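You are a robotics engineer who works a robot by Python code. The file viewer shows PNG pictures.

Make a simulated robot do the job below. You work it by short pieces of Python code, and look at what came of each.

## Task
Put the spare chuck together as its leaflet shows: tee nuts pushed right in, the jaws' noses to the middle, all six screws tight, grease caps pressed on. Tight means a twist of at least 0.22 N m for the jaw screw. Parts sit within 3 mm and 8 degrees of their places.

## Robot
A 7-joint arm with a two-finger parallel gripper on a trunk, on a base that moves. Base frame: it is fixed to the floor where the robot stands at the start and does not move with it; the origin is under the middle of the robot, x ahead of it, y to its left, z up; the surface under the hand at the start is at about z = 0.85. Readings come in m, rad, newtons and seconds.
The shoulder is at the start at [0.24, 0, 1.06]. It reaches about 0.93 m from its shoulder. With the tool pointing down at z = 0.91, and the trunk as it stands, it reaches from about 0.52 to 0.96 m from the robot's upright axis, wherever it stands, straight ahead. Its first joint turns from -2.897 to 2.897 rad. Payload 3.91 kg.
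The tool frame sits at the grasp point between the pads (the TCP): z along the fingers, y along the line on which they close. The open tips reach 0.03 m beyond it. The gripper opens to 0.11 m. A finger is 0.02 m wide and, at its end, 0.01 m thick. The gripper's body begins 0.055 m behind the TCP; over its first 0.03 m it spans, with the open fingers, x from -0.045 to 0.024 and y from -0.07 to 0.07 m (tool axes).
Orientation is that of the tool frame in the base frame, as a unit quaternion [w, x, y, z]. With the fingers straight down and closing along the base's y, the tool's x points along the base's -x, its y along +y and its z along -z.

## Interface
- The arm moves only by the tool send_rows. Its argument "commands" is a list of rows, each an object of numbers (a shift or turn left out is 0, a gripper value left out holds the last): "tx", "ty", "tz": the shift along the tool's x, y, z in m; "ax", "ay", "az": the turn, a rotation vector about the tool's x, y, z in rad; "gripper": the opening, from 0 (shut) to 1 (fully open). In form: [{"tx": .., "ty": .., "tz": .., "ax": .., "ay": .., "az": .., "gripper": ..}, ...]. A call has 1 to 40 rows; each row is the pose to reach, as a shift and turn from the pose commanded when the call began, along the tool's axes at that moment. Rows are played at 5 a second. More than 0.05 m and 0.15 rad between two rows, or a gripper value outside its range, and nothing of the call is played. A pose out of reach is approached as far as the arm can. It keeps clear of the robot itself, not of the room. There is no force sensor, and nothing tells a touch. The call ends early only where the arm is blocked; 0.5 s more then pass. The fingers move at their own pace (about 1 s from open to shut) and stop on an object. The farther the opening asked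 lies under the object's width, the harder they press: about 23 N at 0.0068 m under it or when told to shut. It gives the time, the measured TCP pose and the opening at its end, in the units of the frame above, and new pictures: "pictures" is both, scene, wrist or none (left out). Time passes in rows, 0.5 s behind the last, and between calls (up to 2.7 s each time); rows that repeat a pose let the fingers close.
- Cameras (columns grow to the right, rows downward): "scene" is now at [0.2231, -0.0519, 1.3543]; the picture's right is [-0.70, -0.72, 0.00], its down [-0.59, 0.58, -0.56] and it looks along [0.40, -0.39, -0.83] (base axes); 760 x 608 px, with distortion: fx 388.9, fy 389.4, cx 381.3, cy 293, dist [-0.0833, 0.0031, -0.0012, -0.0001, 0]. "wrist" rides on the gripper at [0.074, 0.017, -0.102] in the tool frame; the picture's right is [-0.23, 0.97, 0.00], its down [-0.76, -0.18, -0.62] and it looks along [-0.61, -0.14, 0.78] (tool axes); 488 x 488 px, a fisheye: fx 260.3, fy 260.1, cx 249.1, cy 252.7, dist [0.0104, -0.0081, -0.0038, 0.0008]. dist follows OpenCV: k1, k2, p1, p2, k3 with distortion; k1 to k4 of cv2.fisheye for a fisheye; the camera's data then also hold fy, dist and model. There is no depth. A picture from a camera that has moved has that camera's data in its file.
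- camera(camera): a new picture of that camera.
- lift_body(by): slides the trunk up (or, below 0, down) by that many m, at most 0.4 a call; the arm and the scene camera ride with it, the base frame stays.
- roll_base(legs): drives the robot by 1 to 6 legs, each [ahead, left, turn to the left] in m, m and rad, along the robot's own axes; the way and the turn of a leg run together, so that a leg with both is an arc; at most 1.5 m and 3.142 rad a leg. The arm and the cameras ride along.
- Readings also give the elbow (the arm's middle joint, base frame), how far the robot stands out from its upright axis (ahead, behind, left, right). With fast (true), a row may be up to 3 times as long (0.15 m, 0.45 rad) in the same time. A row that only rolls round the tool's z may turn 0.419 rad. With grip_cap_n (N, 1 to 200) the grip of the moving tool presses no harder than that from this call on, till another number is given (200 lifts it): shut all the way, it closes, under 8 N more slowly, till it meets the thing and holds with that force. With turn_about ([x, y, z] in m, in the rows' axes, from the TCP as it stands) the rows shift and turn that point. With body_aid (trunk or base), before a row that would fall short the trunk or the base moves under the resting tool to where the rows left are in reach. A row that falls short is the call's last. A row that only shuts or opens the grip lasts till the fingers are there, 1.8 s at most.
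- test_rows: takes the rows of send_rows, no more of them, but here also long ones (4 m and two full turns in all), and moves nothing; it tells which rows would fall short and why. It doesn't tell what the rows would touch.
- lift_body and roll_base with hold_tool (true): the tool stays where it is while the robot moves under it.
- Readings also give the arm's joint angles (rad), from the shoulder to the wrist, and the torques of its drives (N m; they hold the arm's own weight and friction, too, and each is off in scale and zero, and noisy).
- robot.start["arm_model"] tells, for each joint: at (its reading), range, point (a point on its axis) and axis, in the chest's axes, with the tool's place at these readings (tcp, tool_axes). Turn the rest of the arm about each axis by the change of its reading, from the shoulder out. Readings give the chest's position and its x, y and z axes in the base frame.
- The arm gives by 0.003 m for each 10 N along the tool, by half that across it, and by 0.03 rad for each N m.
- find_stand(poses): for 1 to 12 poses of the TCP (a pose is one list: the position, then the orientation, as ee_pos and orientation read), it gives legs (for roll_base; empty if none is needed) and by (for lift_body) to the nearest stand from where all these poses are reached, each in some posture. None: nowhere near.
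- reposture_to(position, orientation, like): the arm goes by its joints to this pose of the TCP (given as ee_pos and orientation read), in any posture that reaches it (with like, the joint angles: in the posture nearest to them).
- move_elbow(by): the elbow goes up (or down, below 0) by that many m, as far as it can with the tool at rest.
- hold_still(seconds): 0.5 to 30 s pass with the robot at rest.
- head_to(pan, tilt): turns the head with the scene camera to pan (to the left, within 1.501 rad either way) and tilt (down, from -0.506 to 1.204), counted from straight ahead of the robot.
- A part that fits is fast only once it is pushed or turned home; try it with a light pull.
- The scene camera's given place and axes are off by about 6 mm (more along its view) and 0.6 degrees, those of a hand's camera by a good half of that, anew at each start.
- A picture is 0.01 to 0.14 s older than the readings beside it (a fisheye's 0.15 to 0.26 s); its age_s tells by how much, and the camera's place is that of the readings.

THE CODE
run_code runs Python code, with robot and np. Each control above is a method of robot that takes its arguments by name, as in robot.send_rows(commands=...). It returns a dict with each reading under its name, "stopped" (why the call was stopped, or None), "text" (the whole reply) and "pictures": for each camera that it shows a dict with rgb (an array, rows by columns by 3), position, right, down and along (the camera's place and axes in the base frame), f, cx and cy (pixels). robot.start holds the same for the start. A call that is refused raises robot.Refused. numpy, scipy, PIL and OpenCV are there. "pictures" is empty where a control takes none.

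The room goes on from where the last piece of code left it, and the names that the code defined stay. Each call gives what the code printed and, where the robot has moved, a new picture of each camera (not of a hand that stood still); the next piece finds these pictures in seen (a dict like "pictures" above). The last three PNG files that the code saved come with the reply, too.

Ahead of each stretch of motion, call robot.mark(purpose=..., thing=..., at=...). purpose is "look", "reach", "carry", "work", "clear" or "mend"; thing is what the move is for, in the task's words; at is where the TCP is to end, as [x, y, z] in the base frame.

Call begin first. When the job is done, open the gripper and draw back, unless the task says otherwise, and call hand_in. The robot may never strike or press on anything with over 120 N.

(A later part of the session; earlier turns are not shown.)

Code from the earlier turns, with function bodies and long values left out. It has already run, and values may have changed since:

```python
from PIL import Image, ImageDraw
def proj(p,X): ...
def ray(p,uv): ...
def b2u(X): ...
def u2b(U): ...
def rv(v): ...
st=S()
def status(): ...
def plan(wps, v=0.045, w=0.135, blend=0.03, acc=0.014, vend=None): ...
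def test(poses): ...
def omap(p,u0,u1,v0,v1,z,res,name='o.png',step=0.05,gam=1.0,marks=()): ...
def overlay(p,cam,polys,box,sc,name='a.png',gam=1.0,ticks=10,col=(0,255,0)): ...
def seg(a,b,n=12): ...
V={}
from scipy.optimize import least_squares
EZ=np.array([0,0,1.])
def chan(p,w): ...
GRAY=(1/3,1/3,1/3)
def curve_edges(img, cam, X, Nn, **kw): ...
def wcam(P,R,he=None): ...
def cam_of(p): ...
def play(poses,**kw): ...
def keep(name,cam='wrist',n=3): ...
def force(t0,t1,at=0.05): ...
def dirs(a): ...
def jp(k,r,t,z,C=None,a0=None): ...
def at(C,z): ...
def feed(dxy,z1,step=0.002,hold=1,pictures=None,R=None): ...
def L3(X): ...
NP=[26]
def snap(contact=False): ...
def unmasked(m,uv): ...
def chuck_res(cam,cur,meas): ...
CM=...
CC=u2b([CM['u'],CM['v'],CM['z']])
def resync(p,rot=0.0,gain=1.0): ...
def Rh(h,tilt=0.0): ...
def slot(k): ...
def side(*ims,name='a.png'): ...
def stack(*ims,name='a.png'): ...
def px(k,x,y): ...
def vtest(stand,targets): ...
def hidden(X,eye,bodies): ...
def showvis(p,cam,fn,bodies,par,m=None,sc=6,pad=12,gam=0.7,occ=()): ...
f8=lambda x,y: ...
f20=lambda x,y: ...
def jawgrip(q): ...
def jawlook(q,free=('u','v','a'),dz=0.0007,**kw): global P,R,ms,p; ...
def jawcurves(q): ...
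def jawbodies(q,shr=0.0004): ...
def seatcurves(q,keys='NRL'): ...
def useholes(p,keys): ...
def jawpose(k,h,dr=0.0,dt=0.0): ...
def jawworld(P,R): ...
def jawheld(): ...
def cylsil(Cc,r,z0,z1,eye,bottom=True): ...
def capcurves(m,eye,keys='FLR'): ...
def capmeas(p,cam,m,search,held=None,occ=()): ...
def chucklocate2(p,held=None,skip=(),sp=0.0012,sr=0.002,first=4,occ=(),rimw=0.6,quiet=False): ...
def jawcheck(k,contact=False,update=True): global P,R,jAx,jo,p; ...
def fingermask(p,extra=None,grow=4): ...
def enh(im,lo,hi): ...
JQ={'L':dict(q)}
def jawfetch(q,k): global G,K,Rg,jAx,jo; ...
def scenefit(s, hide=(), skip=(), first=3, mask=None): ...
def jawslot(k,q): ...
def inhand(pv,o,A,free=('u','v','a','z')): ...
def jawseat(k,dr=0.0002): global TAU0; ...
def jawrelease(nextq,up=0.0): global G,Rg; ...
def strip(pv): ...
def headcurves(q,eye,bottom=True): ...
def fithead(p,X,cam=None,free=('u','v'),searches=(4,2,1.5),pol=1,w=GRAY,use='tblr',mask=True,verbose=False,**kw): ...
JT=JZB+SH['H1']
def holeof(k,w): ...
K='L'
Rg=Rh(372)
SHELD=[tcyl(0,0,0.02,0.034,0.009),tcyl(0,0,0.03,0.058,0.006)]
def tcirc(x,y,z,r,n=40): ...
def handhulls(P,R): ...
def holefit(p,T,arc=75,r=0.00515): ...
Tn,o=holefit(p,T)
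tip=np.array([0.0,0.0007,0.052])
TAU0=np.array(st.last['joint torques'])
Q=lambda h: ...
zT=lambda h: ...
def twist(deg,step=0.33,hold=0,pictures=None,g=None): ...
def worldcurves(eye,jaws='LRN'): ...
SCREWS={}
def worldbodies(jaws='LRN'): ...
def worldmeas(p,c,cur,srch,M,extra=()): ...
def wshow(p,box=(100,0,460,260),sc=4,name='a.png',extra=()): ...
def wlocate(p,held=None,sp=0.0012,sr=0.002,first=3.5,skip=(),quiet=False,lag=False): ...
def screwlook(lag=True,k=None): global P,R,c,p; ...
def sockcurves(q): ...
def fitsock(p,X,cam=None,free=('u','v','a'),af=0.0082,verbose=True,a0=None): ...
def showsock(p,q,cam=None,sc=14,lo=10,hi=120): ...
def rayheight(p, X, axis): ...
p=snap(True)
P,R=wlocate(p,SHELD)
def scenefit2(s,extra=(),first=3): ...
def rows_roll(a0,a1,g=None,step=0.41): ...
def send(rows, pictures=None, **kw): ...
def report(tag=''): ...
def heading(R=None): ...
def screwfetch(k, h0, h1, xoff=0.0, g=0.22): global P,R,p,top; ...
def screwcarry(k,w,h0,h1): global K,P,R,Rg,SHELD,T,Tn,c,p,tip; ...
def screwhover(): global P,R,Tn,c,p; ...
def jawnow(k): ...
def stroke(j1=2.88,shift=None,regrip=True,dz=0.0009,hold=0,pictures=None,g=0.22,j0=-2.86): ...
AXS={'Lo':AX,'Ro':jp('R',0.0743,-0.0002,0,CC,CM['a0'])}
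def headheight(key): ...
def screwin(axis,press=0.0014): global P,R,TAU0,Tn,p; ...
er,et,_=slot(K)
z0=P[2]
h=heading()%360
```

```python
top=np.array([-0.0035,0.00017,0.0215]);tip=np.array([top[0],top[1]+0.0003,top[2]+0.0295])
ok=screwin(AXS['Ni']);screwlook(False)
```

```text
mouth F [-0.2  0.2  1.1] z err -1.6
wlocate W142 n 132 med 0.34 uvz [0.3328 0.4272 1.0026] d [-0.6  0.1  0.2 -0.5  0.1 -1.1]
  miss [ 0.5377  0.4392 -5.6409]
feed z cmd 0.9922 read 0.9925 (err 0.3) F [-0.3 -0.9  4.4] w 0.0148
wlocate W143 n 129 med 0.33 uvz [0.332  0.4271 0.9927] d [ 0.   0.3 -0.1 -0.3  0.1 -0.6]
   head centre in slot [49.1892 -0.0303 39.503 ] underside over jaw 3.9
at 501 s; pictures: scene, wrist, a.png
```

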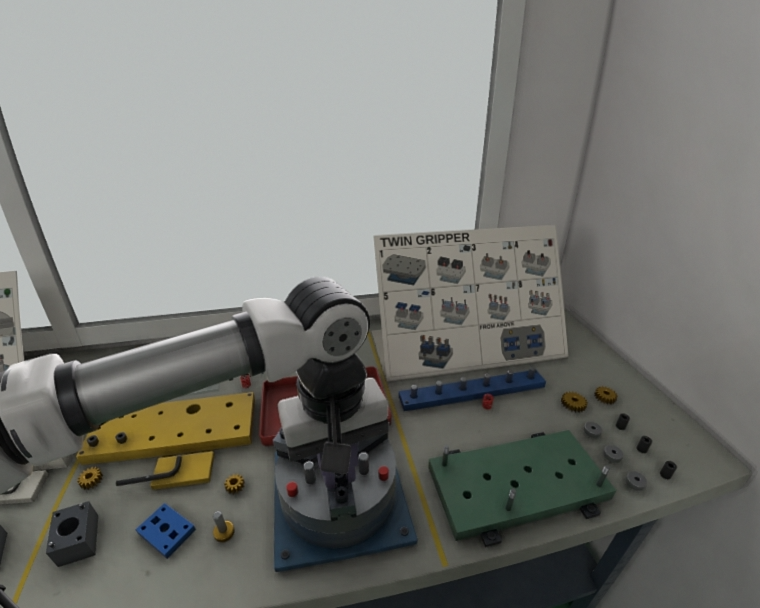

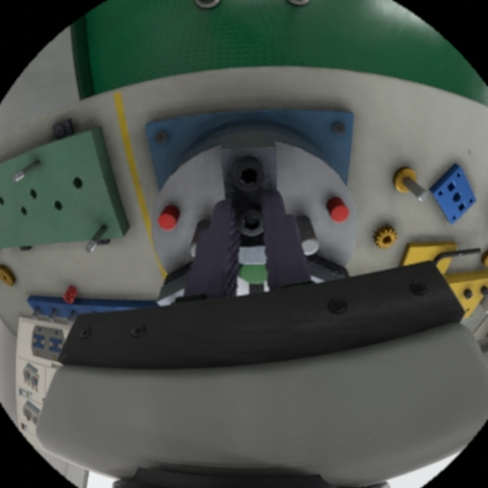

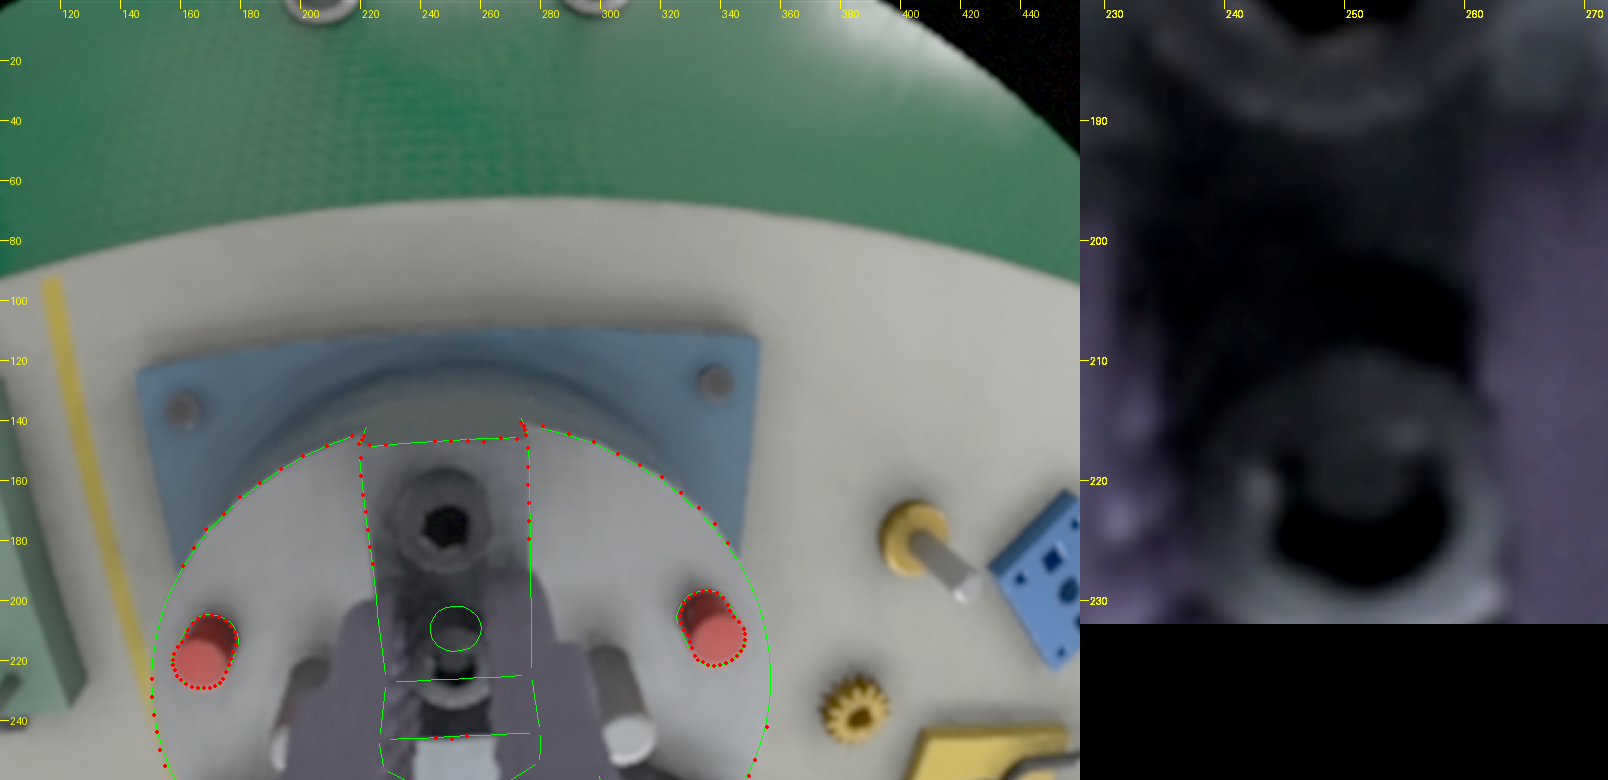

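```python
def screwstart(deg=20):
    robot.mark(purpose="work",thing="screw",at=L3(st.p));A=st.p+st.R@[top[0],top[1],0];R0=st.R.copy();off=np.array([top[0],top[1],0])
    pp=[(lambda R_:(A-R_@off-[0,0,0.0003],R_,None))(R0@rv([0,0,np.radians(deg)*t])) for t in(1/3,2/3,1,1)]
    play(pp,pictures=None);report('started')
    robot.mark(purpose="clear",thing="screw",at=L3(at(st.p,1.03)))
    play([(st.p+[0,0,0.001],st.R,None),(st.p+[0,0,0.001],st.R,0.21)],pictures=None)
screwstart();SCREWS['Ni']=at(AXS['Ni'],JT+0.0148)
screwfetch('s2',80,160,xoff=-0.004);screwcarry('R','i',160,220);jawnow('R')
```

```text
started t 502.4 j7 2.075 tau7 0.09 z 0.9921 (err 0.2) rot err [ 2.7 -3.5 -4.1] F [1.7 0.  6.8] w 0.0148
head in tool [-7.0395  1.6912 40.4966] shift [-2.1403 -0.2879  0.    ]
w 0.0149 top in tool [-2.9036  0.1011 22.1177]
t 513.7 stopped None | uvz [0.3736 0.5049 1.0177] err mm [-0.1  2.1 -1.2] rot mrad [-1.4 -1.4 -2.1] w 0.0149 
 q [-0.906  1.897  1.319  2.023  1.169  1.642 -0.3  ] base [-0.3044, -0.1305, -0.729] chest z 1.061 elbow [0.0551 0.3403 1.1837]
wlocate W146 n 173 med 0.33 uvz [0.3737 0.5055 1.0175] d [ 0.3  0.8 -0.5  0.2 -1.3  2.7]
hole shift [0.6802 0.5918 0.    ] 24 rms 0.19 miss [-2.1718 -1.433   8.6526]
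   jaw R [61.0886 -0.1611 13.9   ] angle 0.19
at 514 s; pictures: scene, wrist, a.png
```

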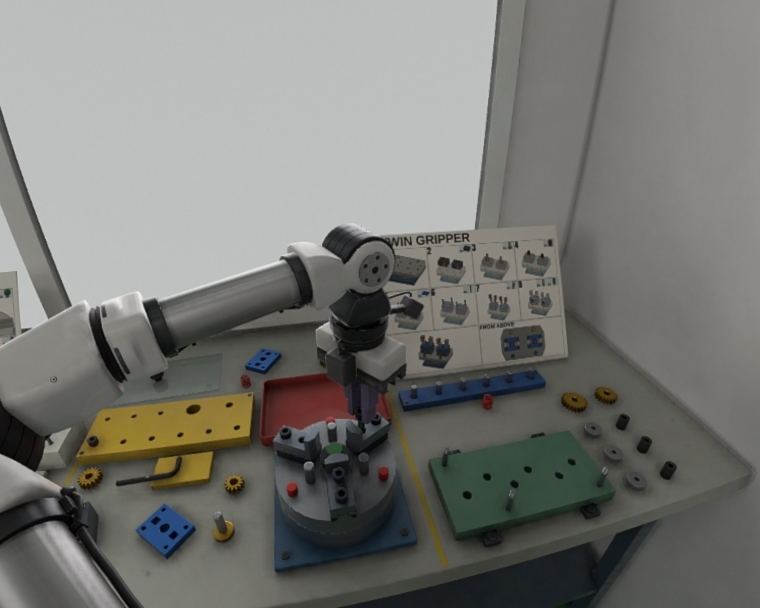

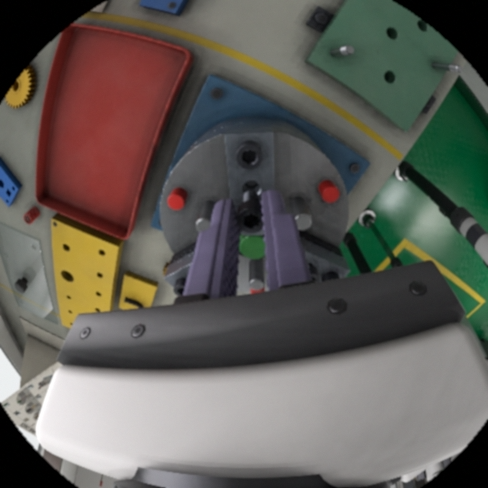

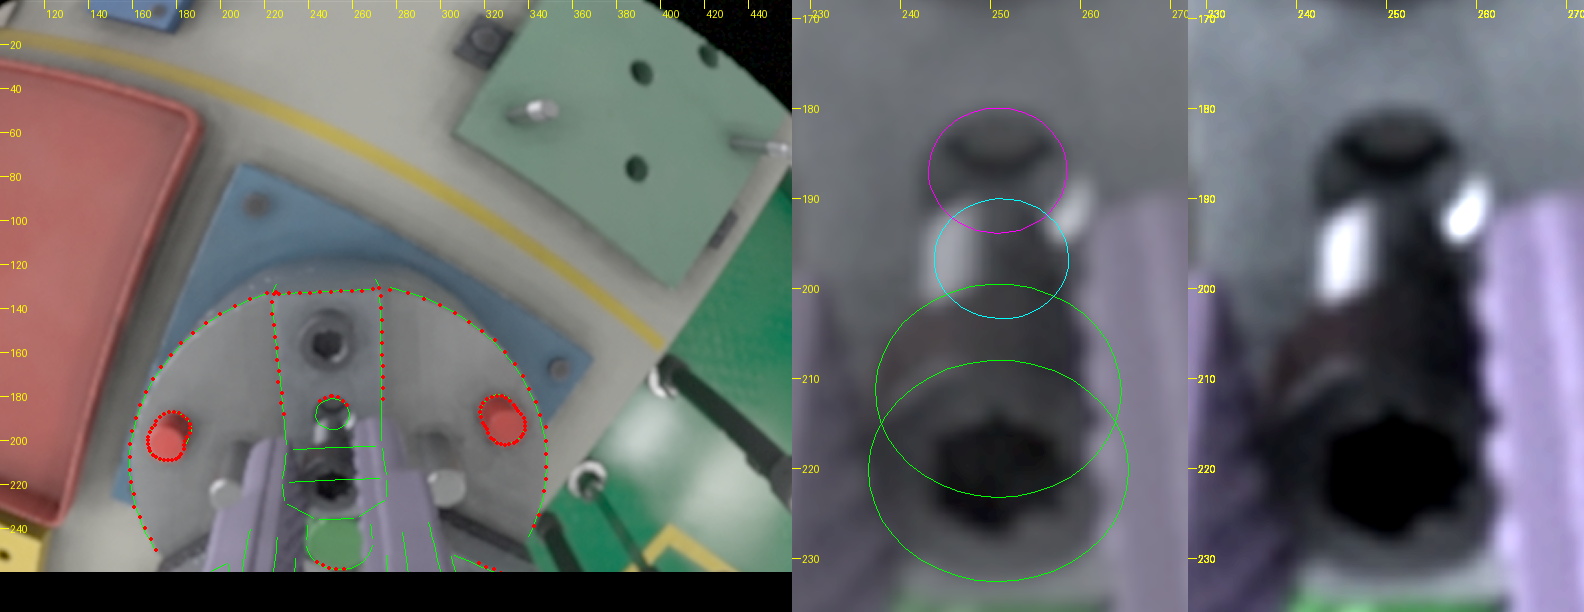

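```python
Rg=Rh(217);ok=screwin(AXS['Ri']);screwlook(False)
```

```text
mouth F [-0.2 -0.4  1.4] z err 1.6
wlocate W147 n 146 med 0.21 uvz [0.3761 0.5071 1.0047] d [-0.6 -0.  -0.5 -0.4 -1.6  2.4]
  miss [ 0.4998  0.7977 -4.2207]
feed z cmd 0.9914 read 0.9944 (err 3.0) F [-0.6 -0.9  4.5] w 0.0148
wlocate W148 n 146 med 0.20 uvz [0.376  0.5064 0.9937] d [-0.3  0.  -0.4 -0.5 -1.9  2.6]
   head centre in slot [49.463   0.1536 39.9059] underside over jaw 4.3
at 517 s; pictures: scene, wrist, a.png
```

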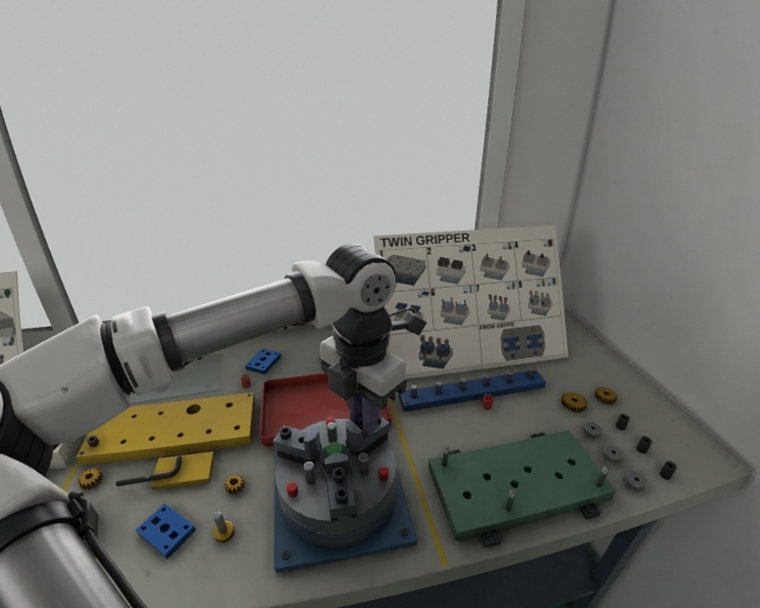

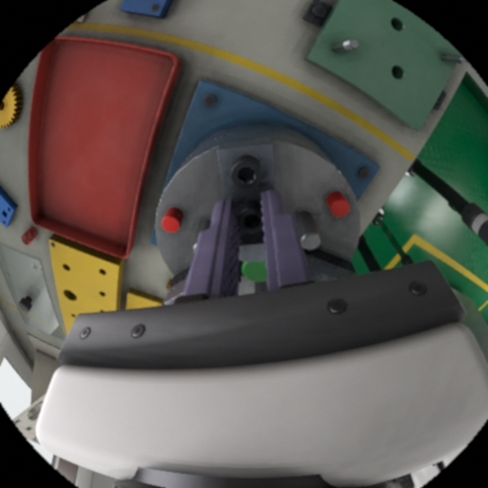

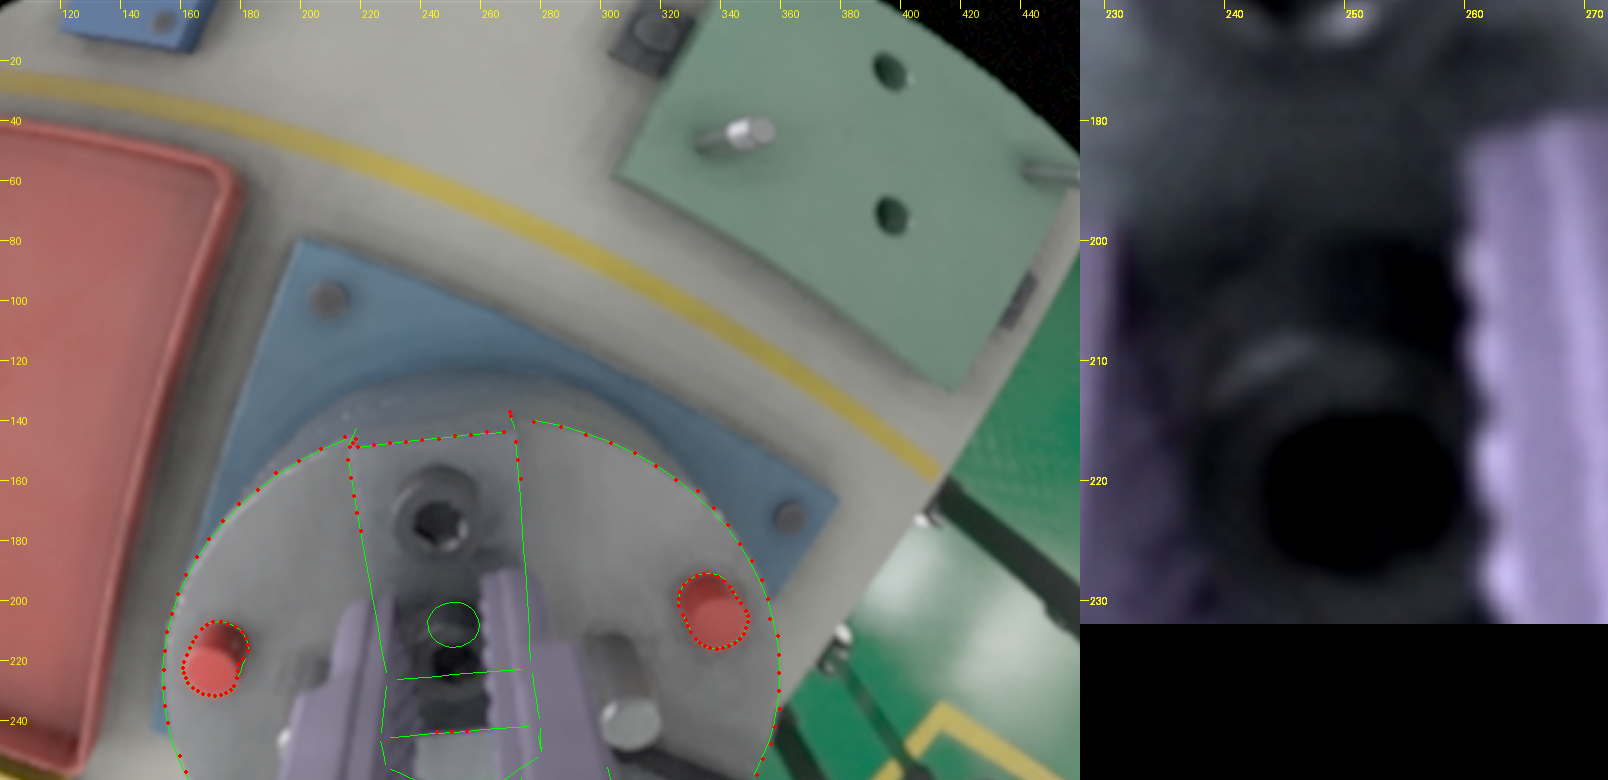

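```python
screwstart(15);SCREWS['Ri']=at(AXS['Ri'],JT+0.0148)
n0=NP[0]
screwfetch('s1',202,265,xoff=-0.0045);screwcarry('L','i',265,338);jawnow('L');print(n0,NP[0])
```

```text
started t 518.3 j7 -0.012 tau7 0.13 z 0.9943 (err 3.2) rot err [ 1.1 -1.6 -0.6] F [-0.2 -1.9  5.9] w 0.0148
head in tool [-6.0927 -0.186  42.1945] shift [-0.2838 -0.1923  0.    ]
w 0.0152 top in tool [-5.7564  0.1008 21.7008]
t 529.5 stopped None | uvz [0.2839 0.5033 1.0191] err mm [-2.2  0.7  0.6] rot mrad [ 2.4 -1.5 -2.8] w 0.0152 
 q [-1.148  1.92   1.323  2.047  1.148  1.62  -2.136] base [-0.3044, -0.1305, -0.729] chest z 1.0612 elbow [0.01   0.2691 1.1892]
wlocate W151 n 159 med 0.25 uvz [0.2835 0.5038 1.0174] d [-0.7  0.  -1.3 -0.3 -0.5 -1.3]
hole shift [-0.6089  0.1346  0.    ] 21 rms 0.22 miss [ 1.1153 -1.8027  8.929 ]
   jaw L [61.5585  0.5337 13.9   ] angle -0.64
148 151
at 530 s; pictures: scene, wrist, a.png
```

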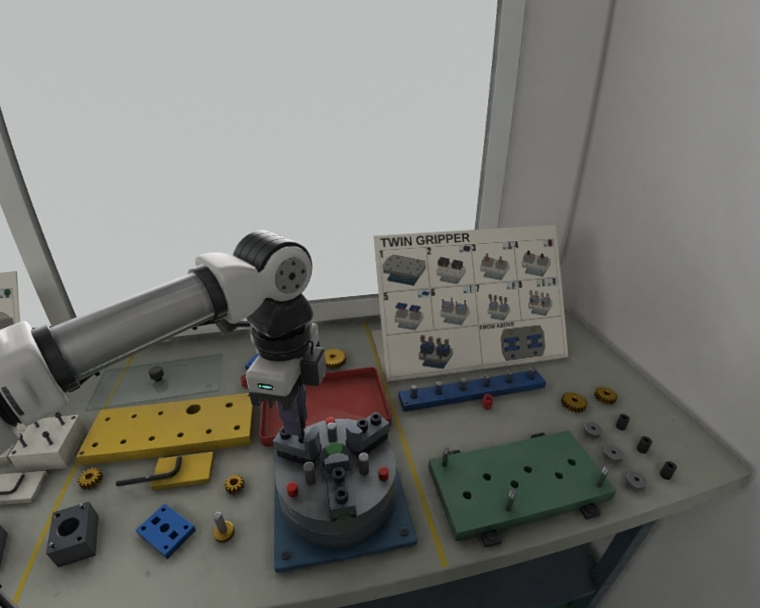

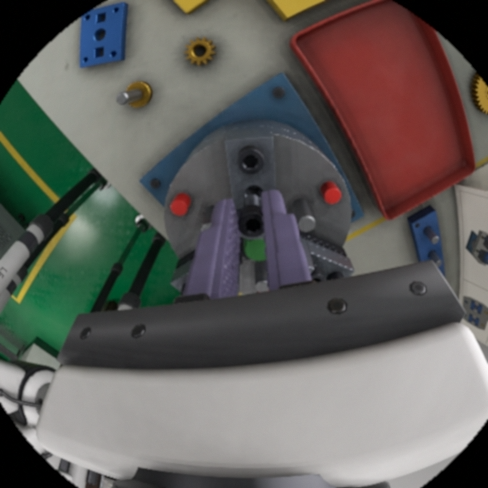

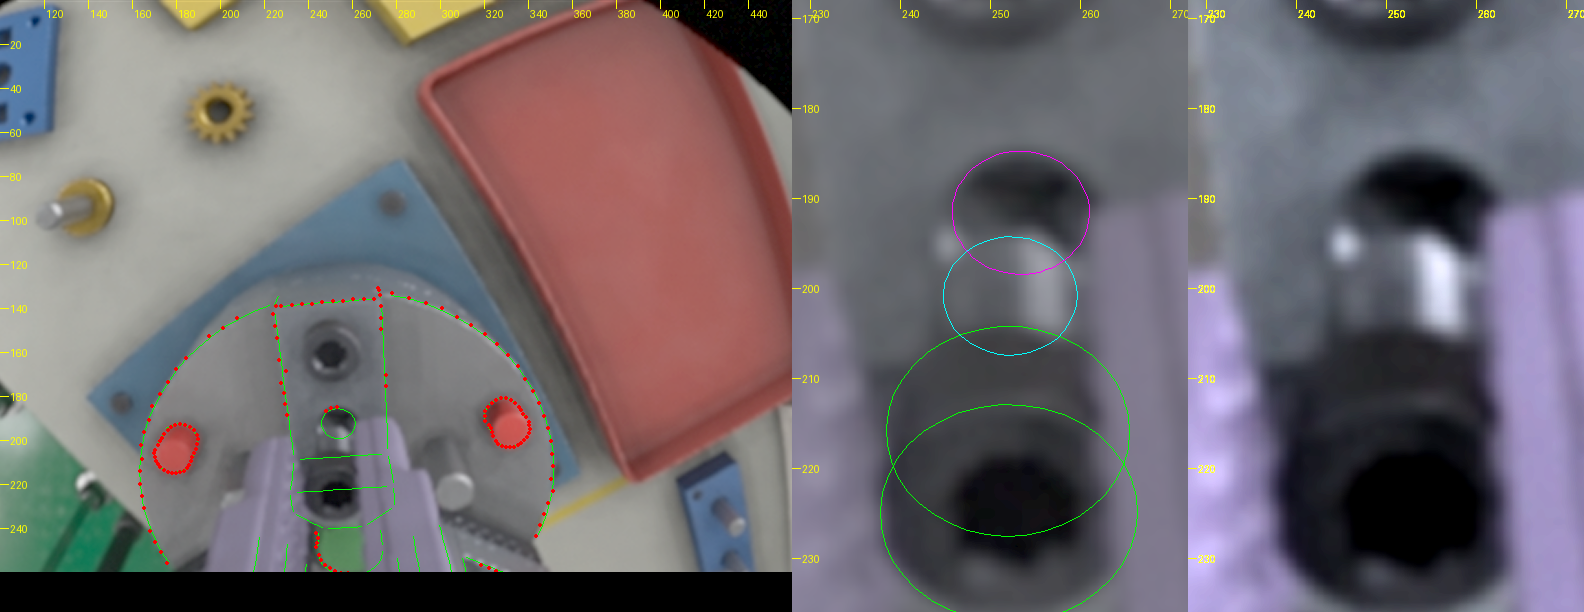

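```python
ok=screwin(AXS['Li']);screwlook(False)
```

```text
mouth F [ 0.1 -1.1  0.1] z err 1.4
wlocate W152 n 145 med 0.28 uvz [0.2825 0.5063 1.0046] d [-0.3  0.8 -0.7 -1.2 -0.5 -1.8]
  miss [ 0.1345  0.2029 -3.8589]
feed z cmd 0.9906 read 0.9932 (err 2.6) F [-0.2 -0.6  7. ] w 0.0152
wlocate W153 n 140 med 0.22 uvz [0.2826 0.5058 0.9928] d [ 0.4  0.1 -0.6 -0.6 -0.4 -0.2]
   head centre in slot [49.3484  0.4002 39.4038] underside over jaw 3.8
at 534 s; pictures: scene, wrist, a.png
```

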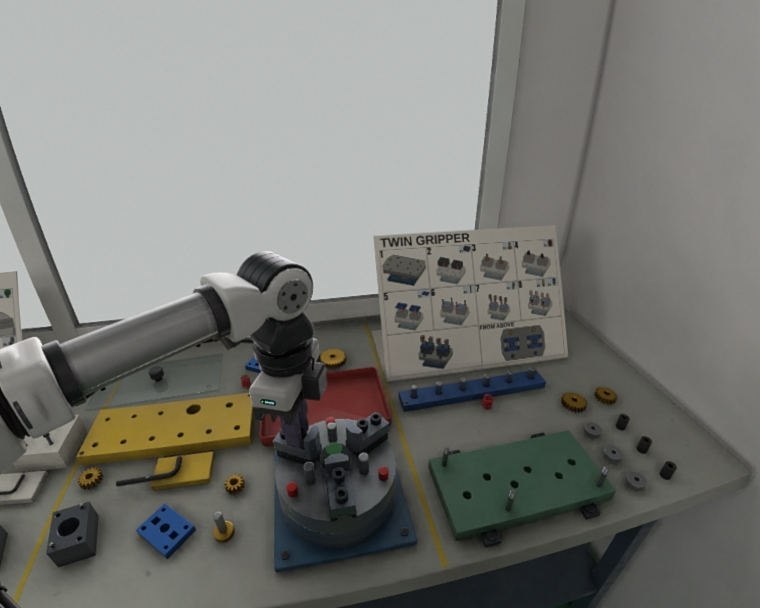

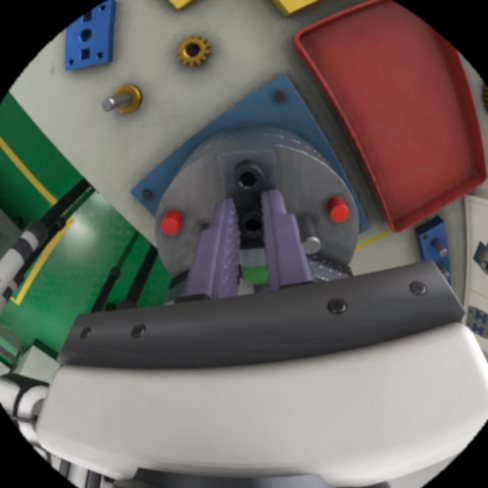

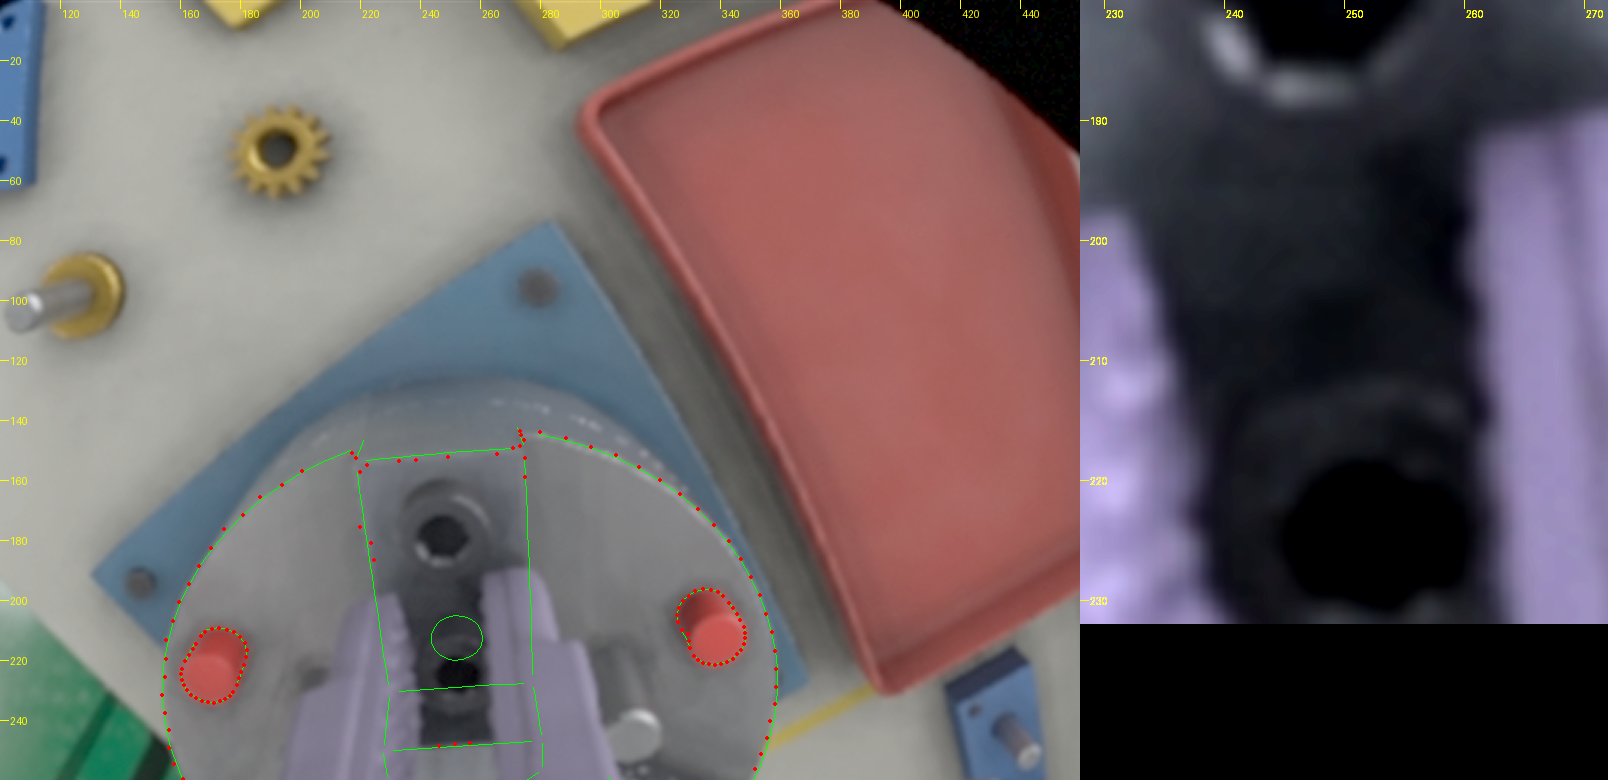

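```python
screwstart(18);SCREWS['Li']=at(AXS['Li'],JT+0.0148)
KC=u2b([0.04,0.555,0.865]);good=[]
for k,pv in V.items():
    if k[0]=='W' and 'tp' in pv and k[1:].isdigit():
        try: c=cam_of(pv)
        except Exception: continue
        X=np.array([u2b([-0.012,0.546,0.865]),u2b([0.082,0.552,0.865]),u2b([0.082,0.584,0.865])]);uv=proj(c,X);ok=unmasked(fingermask(pv,grow=1),uv)&(uv.min(1)>2)
        d=np.linalg.norm(c['position']-KC)
        if ok.sum()>=2 and d<0.26: good.append(k);print(k,np.round(b2u(c['position']),3),ok,'d %.2f'%d)
```

```text
started t 534.5 j7 -1.850 tau7 0.05 z 0.9937 (err 3.4) rot err [ 0.1 -2.  -1.5] F [-0.6 -1.7  3.7] w 0.0152
W27 [0.01  0.619 1.041] [False  True  True] d 0.19
W73 [-0.116  0.445  1.012] [ True  True  True] d 0.24
W74 [-0.116  0.446  0.987] [ True  True  True] d 0.23
W113 [0.101 0.646 1.024] [False  True  True] d 0.19
W114 [0.101 0.643 1.005] [False  True  True] d 0.18
W125 [0.076 0.682 1.023] [ True  True  True] d 0.21
W126 [0.075 0.68  1.005] [ True  True  True] d 0.19
W132 [0.145 0.641 1.024] [False  True  True] d 0.21
W133 [0.144 0.643 1.005] [False  True  True] d 0.20
W139 [0.023 0.551 1.024] [ True  True  True] d 0.16
W140 [0.023 0.554 1.004] [ True  True  True] d 0.14
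W144 [0.044 0.587 1.024] [ True False  True] d 0.16
W145 [0.04  0.587 1.005] [ True False  True] d 0.14
W149 [-0.046  0.701  1.025] [ True  True  True] d 0.23
W150 [-0.048  0.7    1.005] [False  True  True] d 0.22
at 535 s; pictures: scene, wrist
```

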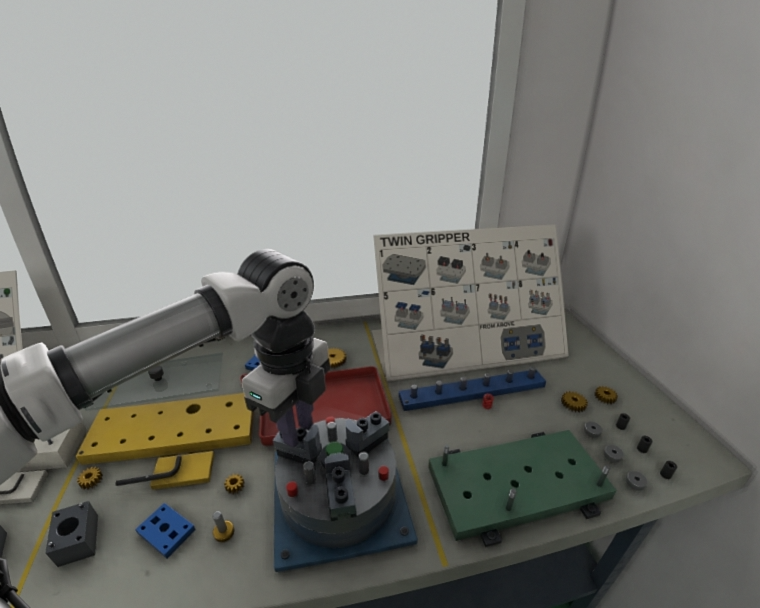

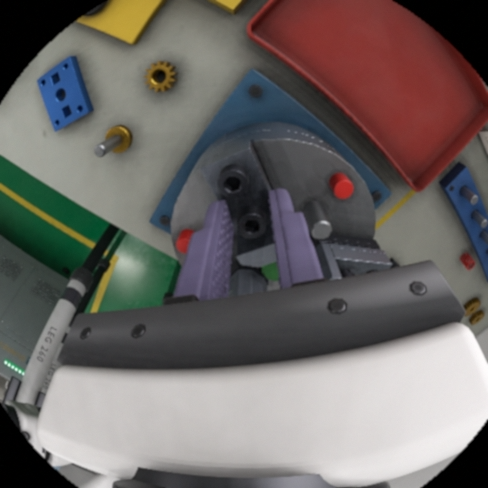

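```python
def om(k,z=0.865,box=(-0.03,0.11,0.525,0.60),res=0.00018,gam=0.6):
    cc=dict(cam_of(V[k]));cc['rgb']=V[k]['rgb'];return omap(cc,*box,z,res,None,step=0.01,gam=gam)
stack(side(om('W139'),om('W140'),name=None),side(om('W126'),om('W145'),name=None),side(om('W74'),om('W149'),name=None))
```

```text
at 535 s; pictures: a.png
```

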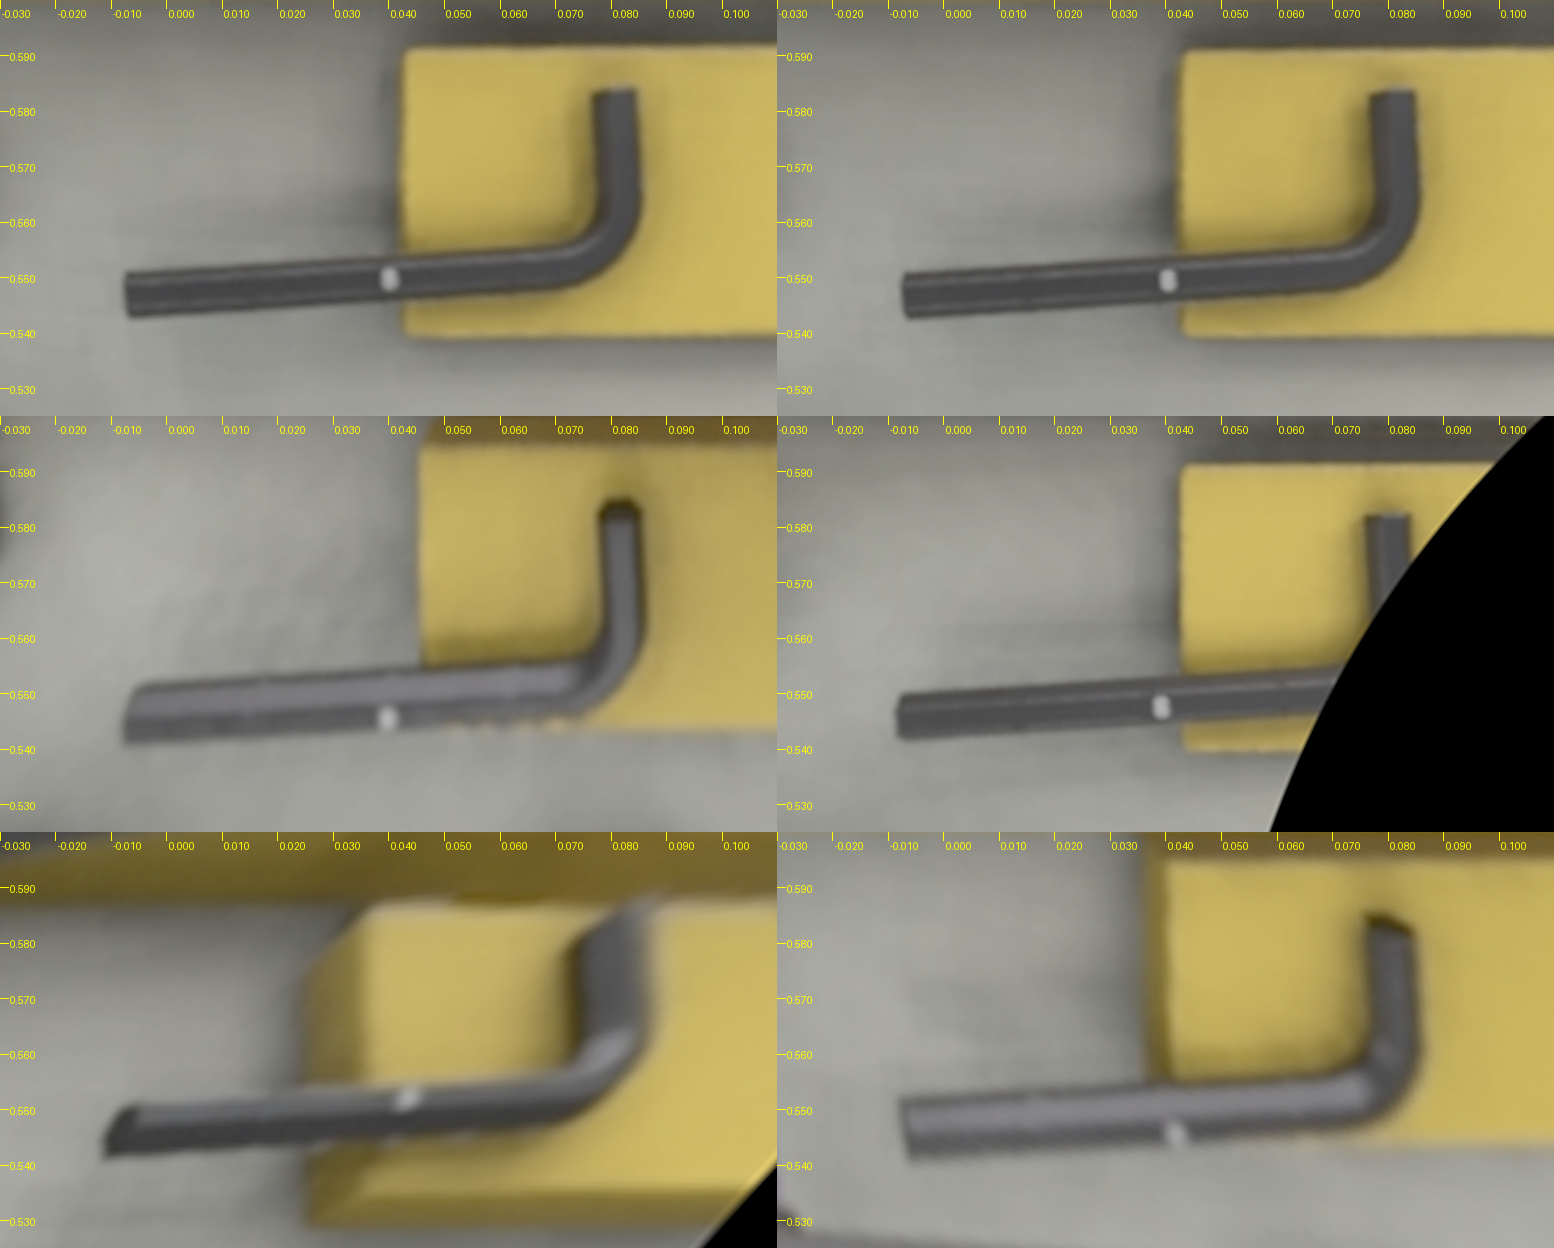

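```python
KEY=dict(LL=0.089,LS=0.032,RB=0.012,AF=0.0073)
def keystations(k):
    LL,LS,RB=k['LL'],k['LS'],k['RB'];S=[]
    for x in np.linspace(-LL+0.002,-RB,26): S.append(([x,0,0],[1,0,0]))
    for a in np.linspace(0,np.pi/2,10)[1:-1]: S.append(([-RB+RB*np.sin(a),0,RB-RB*np.cos(a)],[np.cos(a),0,np.sin(a)]))
    for z in np.linspace(RB,LS-0.0018,10): S.append(([0,0,z],[0,0,1]))
    return np.array([s[0] for s in S],float),np.array([s[1] for s in S],float)
HEXA=np.radians(np.arange(0,360,60))
def keyring(Cs,Ts,AF):
    N=np.cross([0,1.,0],Ts);r=AF/np.sqrt(3);return Cs[:,None]+r*(np.cos(HEXA)[None,:,None]*N[:,None]+np.sin(HEXA)[None,:,None]*np.array([0,1.,0]))
def keycurves(O,A,eye,k=None):
    k=k or KEY;Cs,Ts=keystations(k);Vv=keyring(Cs,Ts,k['AF']);e=A.T@(eye-O);o={};D=Cs-e;Sd=np.cross(Ts,D);Sd/=np.linalg.norm(Sd,axis=1)[:,None]
    off=((Vv-e)*Sd[:,None]).sum(2)/np.linalg.norm(Vv-e,axis=2);ii=np.arange(len(Cs))
    for s,n in((1,'P'),(-1,'M')):
        X=Vv[ii,np.argmax(s*off,1)]
        for nm,sl in(('long',slice(0,26)),('bend',slice(25,35)),('short',slice(34,44))): o[nm+n]=(O+X[sl]@A.T,s*Sd[sl]@A.T)
    for nm,Cc,Tt,sg in(('tipL',[-k['LL'],0,0],[1.,0,0],-1),('tipS',[0,0,k['LS']],[0,0,1.],1)):
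        Vt=keyring(np.array([Cc],float),np.array([Tt]),k['AF'])[0];facing=sg*(e-Cc)@Tt>0
        for i in range(6):
            a,b=Vt[i],Vt[(i+1)%6];n=(a+b)/2-Cc;n/=np.linalg.norm(n);f=(e-(a+b)/2)@n/np.linalg.norm(e-Cc)
            if (f>0.15 and not facing) or (f<-0.15 and facing): o[nm+str(i)]=(O+seg(a+(b-a)*0.25,b-(b-a)*0.25,3)@A.T,A@(sg*np.array(Tt)+n))
    return o
def keybodies(O,A,k=None):
    k=k or KEY;Cs,Ts=keystations(k);Vv=keyring(Cs,Ts,k['AF']*0.85);return [O+Vv[[i,j]].reshape(-1,3)@A.T for i,j in((0,25),(25,30),(30,34),(34,43))]
def fitkey(views,O,A,free=(0,1,2,3,4,5),shape=(),searches=(3,2,1.5),prior=(0.01,0.2),skip=(),occ=(),pol=1,verbose=True,about=None,minstr=2.5):
    # free: shifts along and turns about the key's own axes
    k=dict(KEY);x=np.zeros(6);free=list(free);ab=np.zeros(3) if about is None else np.asarray(about)
    def unpack(y):
        x=np.zeros(6);x[free]=y[:len(free)];kk=dict(KEY,**dict(zip(shape,y[len(free):])));A2=A@rv(x[3:]);return O+A@(x[:3]+ab)-A2@ab,A2,kk
    y=np.r_[np.zeros(len(free)),[KEY[s] for s in shape]];sg=np.array([prior[0]]*3+[prior[1]]*3 if len(prior)==2 else prior)[free]
    for srch in searches:
        O2,A2,kk=unpack(y);ms=[]
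        for pv,cam,M in views:
            img=255*(np.maximum(chan(pv,GRAY),0)/255)**0.8;m=[];B=keybodies(O2,A2,kk)+list(occ);H,W=pv['rgb'].shape[:2]
            for n,(X,N) in keycurves(O2,A2,cam['position'],kk).items():
                if n.startswith(tuple(skip)): continue
                uv=proj(cam,X);ok=~hidden(X,cam['position'],B)&(uv.min(1)>4)&(uv[:,0]<W-5)&(uv[:,1]<H-5)
                if M is not None: ok&=unmasked(M,uv)
                if ok.sum()<2: continue
                e,k2,_=curve_edges(img,cam,X,np.broadcast_to(N,X.shape),search=srch,pol=pol,minstr=minstr);ok&=k2
                if ok.any(): m.append((n,np.where(ok)[0],e[ok]))
            ms.append(m)
        def f(y):
            O2,A2,kk=unpack(y);r=[]
            for (pv,cam,M),m in zip(views,ms):
                cur=keycurves(O2,A2,cam['position'],kk)
                for n,i,e in m: r.append(chuck_res(cam,cur,[(n,i,e)]) if n in cur else np.zeros(len(i)))
            r=np.concatenate(r);s_=0.4*max(1,srch/2.5);return np.r_[np.sign(r)*s_*np.sqrt(np.log1p((r/s_)**2)),0.6*y[:len(free)]/sg]
        s=least_squares(f,y,x_scale=1e-3);y=s.x
    O2,A2,kk=unpack(y)
    if verbose: print('  key fit',np.round(y*1e3,2),'n',len(s.fun)-len(free),'med %.2f'%np.median(np.abs(s.fun[:-len(free)])))
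    return O2,A2,kk,ms
def showkey(pv,cam,O,A,m=None,sc=4,pad=14,gam=0.6,k=None,extra=(),box=None):
    cur=keycurves(O,A,cam['position'],k);uv=np.vstack([proj(cam,X) for X,N in cur.values()]);box=box or [int(v) for v in (*np.maximum(uv.min(0)-pad,0),*np.minimum(uv.max(0)+pad,pv['rgb'].shape[1]))]
    im=overlay(pv,cam,[X for X,N in cur.values()]+list(extra),box,sc,None,gam,20);d=ImageDraw.Draw(im)
    for n,i,e in m or []:
        for z in (e-box[:2])*sc: d.ellipse([z[0]-1.5,z[1]-1.5,z[0]+1.5,z[1]+1.5],fill=(255,0,0))
    return im
ex,ez=dirs(3.5);KA=np.stack([ex,-EZ,ez],1);KO=u2b([0.0818,0.5523,0.865]);print(np.linalg.det(KA))
ks=['W139','W140','W125','W126','W144','W145','W149','W132']
vs=[(V[k],cam_of(V[k]),fingermask(V[k],grow=2)) for k in ks]
O,A,kk,ms=fitkey(vs[:2],KO,KA,free=(0,2,4),shape=('LL','LS','RB','AF'));KEY.update(kk);print(b2u(O))
for v in vs:
    O1,A1,_,m=fitkey([v],O,A,free=(0,2,4),verbose=False);print(v[0]['name'],b2u(O1),'angle %.2f'%np.degrees(np.arctan2(*b2u(A1[:,0])[[1,0]])))
KO,KA,kk,ms=fitkey(vs,O,A,free=(0,1,2,4),shape=('LL','LS','RB','AF'));print(b2u(KO))
stack(*[side(*[showkey(v[0],v[1],KO,KA,m,sc=3.5,k=kk) for v,m in list(zip(vs,ms))[i:i+2]],name=None) for i in(0,2)])
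```

```text
1.0
  key fit [ 0.66  0.19 -3.5  89.5  30.69 13.07  7.37] n 210 med 0.16
[0.0824 0.5525 0.865 ]
W139 [0.0824 0.5527 0.865 ] angle 3.71
W140 [0.0825 0.5524 0.865 ] angle 3.68
W125 [0.0834 0.5518 0.865 ] angle 3.56
W126 [0.0833 0.5521 0.865 ] angle 3.55
W144 [0.0816 0.5509 0.865 ] angle 3.75
W145 [0.0818 0.5516 0.865 ] angle 3.75
W149 [0.082  0.5523 0.865 ] angle 3.52
W132 [0.0827 0.5532 0.865 ] angle 4.13
  key fit [ 0.07 -0.08  0.09 -2.91 89.6  29.92 13.15  7.44] n 690 med 0.32
[0.0825 0.5526 0.8651]
at 535 s; pictures: a.png
```

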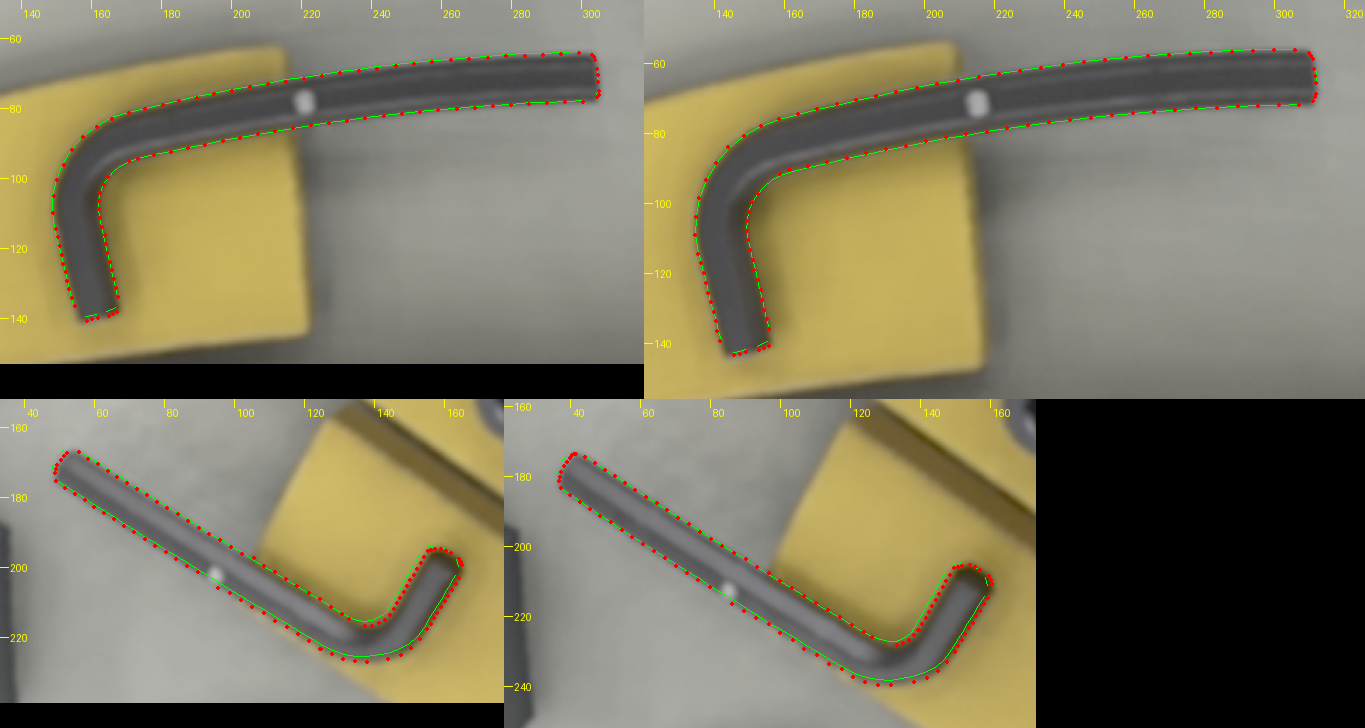

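```python
KEY.update(LL=0.0895,LS=0.0305,RB=0.0131,AF=0.0074);KO0,KA0=KO.copy(),KA.copy()
def Rx(deg): return rv([np.radians(deg),0,0])
def keyhand(O,A,beta,gx=-0.055,d=0.0055):
    # hand whose x runs along the long arm, leaning by beta from the short arm's line toward the key's upper face
    R=A@Rx(-beta);return O+gx*A[:,0]-(0.030-d)*R[:,2],R
Gk,Rk=keyhand(KO,KA,64);print(b2u(Gk),b2u(Rk[:,2]),b2u(Rk[:,0]))
HK=u2b([0.1705,0.6282,0.872])
def standpose(ang,depth):
    ex,ey=dirs(ang);A=np.stack([ex,np.cross(-EZ,ex),-EZ],1);return HK+[0,0,KEY['LS']-depth],A
for ang in(90,100,110):
    Os,As=standpose(ang,0.019);Gs,Rs=keyhand(Os,As,60)
    wps=[(at(st.p,1.03),None,None),(at(Gk,1.0),Rh(220),None),(Gk-0.04*Rk[:,2],Rk,None),(Gk,Rk,None),(Gk+[0,0,0.06],Rk,None),(Gs+[0,0,0.06],Rs,None),(Gs,Rs,None),(Gs-0.03*Rs[:,2],Rs,None),(keyhand(Os,As,0,0,0.008)[0]+[0,0,0.03],As,None)]
    pp=plan(wps);print(ang,len(pp),b2u(Gs),b2u(Rs[:,2]),test(pp)[:600])
tc=wcam(np.zeros(3),np.eye(3))
for uv in[(78,312),(58,362),(435,261),(466,318)]:
    r_=ray(tc,np.array(uv,float));t=(0.024-tc['position'][0])/r_[0];print(uv,(tc['position']+t*r_)*1e3)
```

```text
[0.0284 0.5382 0.8871] [-0.0296  0.4374 -0.8988] [0.9977 0.0674 0.    ]
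90 49 [0.1493 0.5732 0.8957] [ 0.866  0.    -0.5  ] every row is in reach
100 50 [0.1592 0.5704 0.8957] [ 0.8529  0.1504 -0.5   ] every row is in reach
110 51 [0.1694 0.5693 0.8957] [ 0.8138  0.2962 -0.5   ] every row is in reach
(78, 312) [ 24.     -52.177  -55.9255]
(58, 362) [ 24.    -50.58  -75.396]
(435, 261) [ 24.      54.314  -57.6763]
(466, 318) [ 24.      52.8876 -76.2203]
at 535 s; pictures: scene, wrist
```

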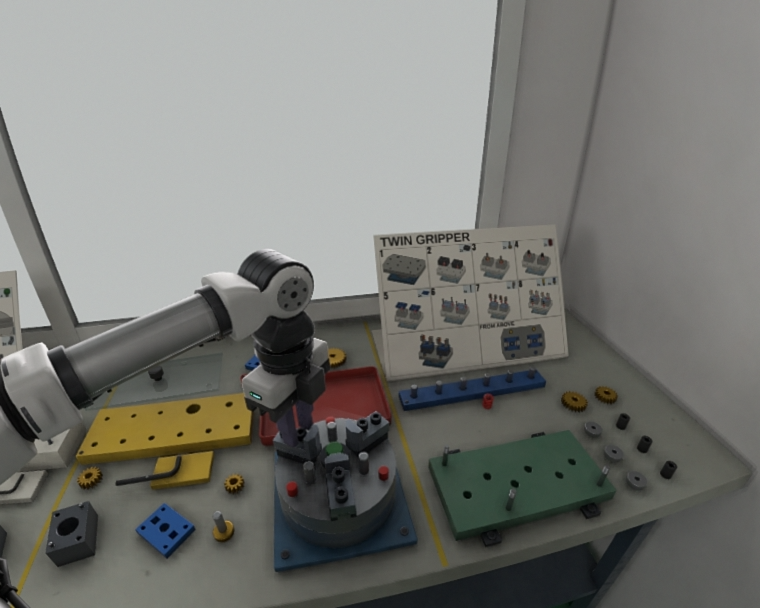

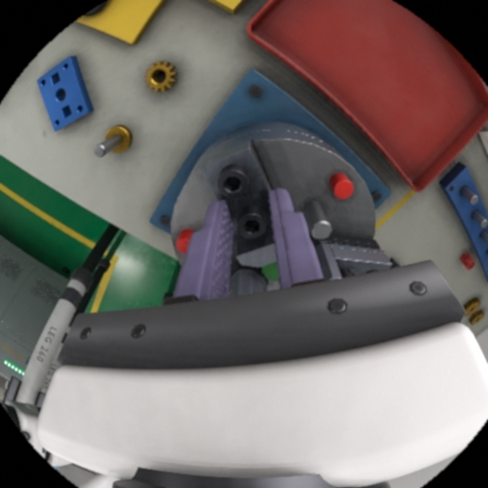

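```python
import inspect
status()
```

```text
t 535.3 stopped None | uvz [0.2833 0.5079 0.9931] err mm [ 0.4 -0.5  1.8] rot mrad [-0.3  4.  -0.5] w 0.023 
 q [-1.126  1.848  1.347  2.059  1.22   1.63  -1.847] base [-0.3044, -0.1306, -0.729] chest z 1.0587 elbow [0.0055 0.2801 1.1645]
at 535 s; pictures: none, as the robot has not moved
```

```python
print(KEY,KO0,b2u(KO0),KA0,HK,b2u(HK))
```

```text
{'LL': 0.0895, 'LS': 0.0305, 'RB': 0.0131, 'AF': 0.0074} [ 0.3568 -0.43    0.8651] [0.0825 0.5526 0.8651] [[-0.6151  0.      0.7885]
 [-0.7885  0.     -0.6151]
 [ 0.     -1.      0.    ]] [ 0.3544 -0.546   0.872 ] [0.1705 0.6282 0.872 ]
at 535 s; pictures: none, as the robot has not moved
```

```python
s=keep('S_k0','scene');p=snap()
from PIL import Image
Image.fromarray(s['rgb'].astype(np.uint8)).resize((1520,1216),Image.LANCZOS).save('a.png')
Image.fromarray(p['rgb'].astype(np.uint8)).resize((976,976),Image.LANCZOS).save('b.png')
```

```text
at 535 s; pictures: a.png, b.png
```

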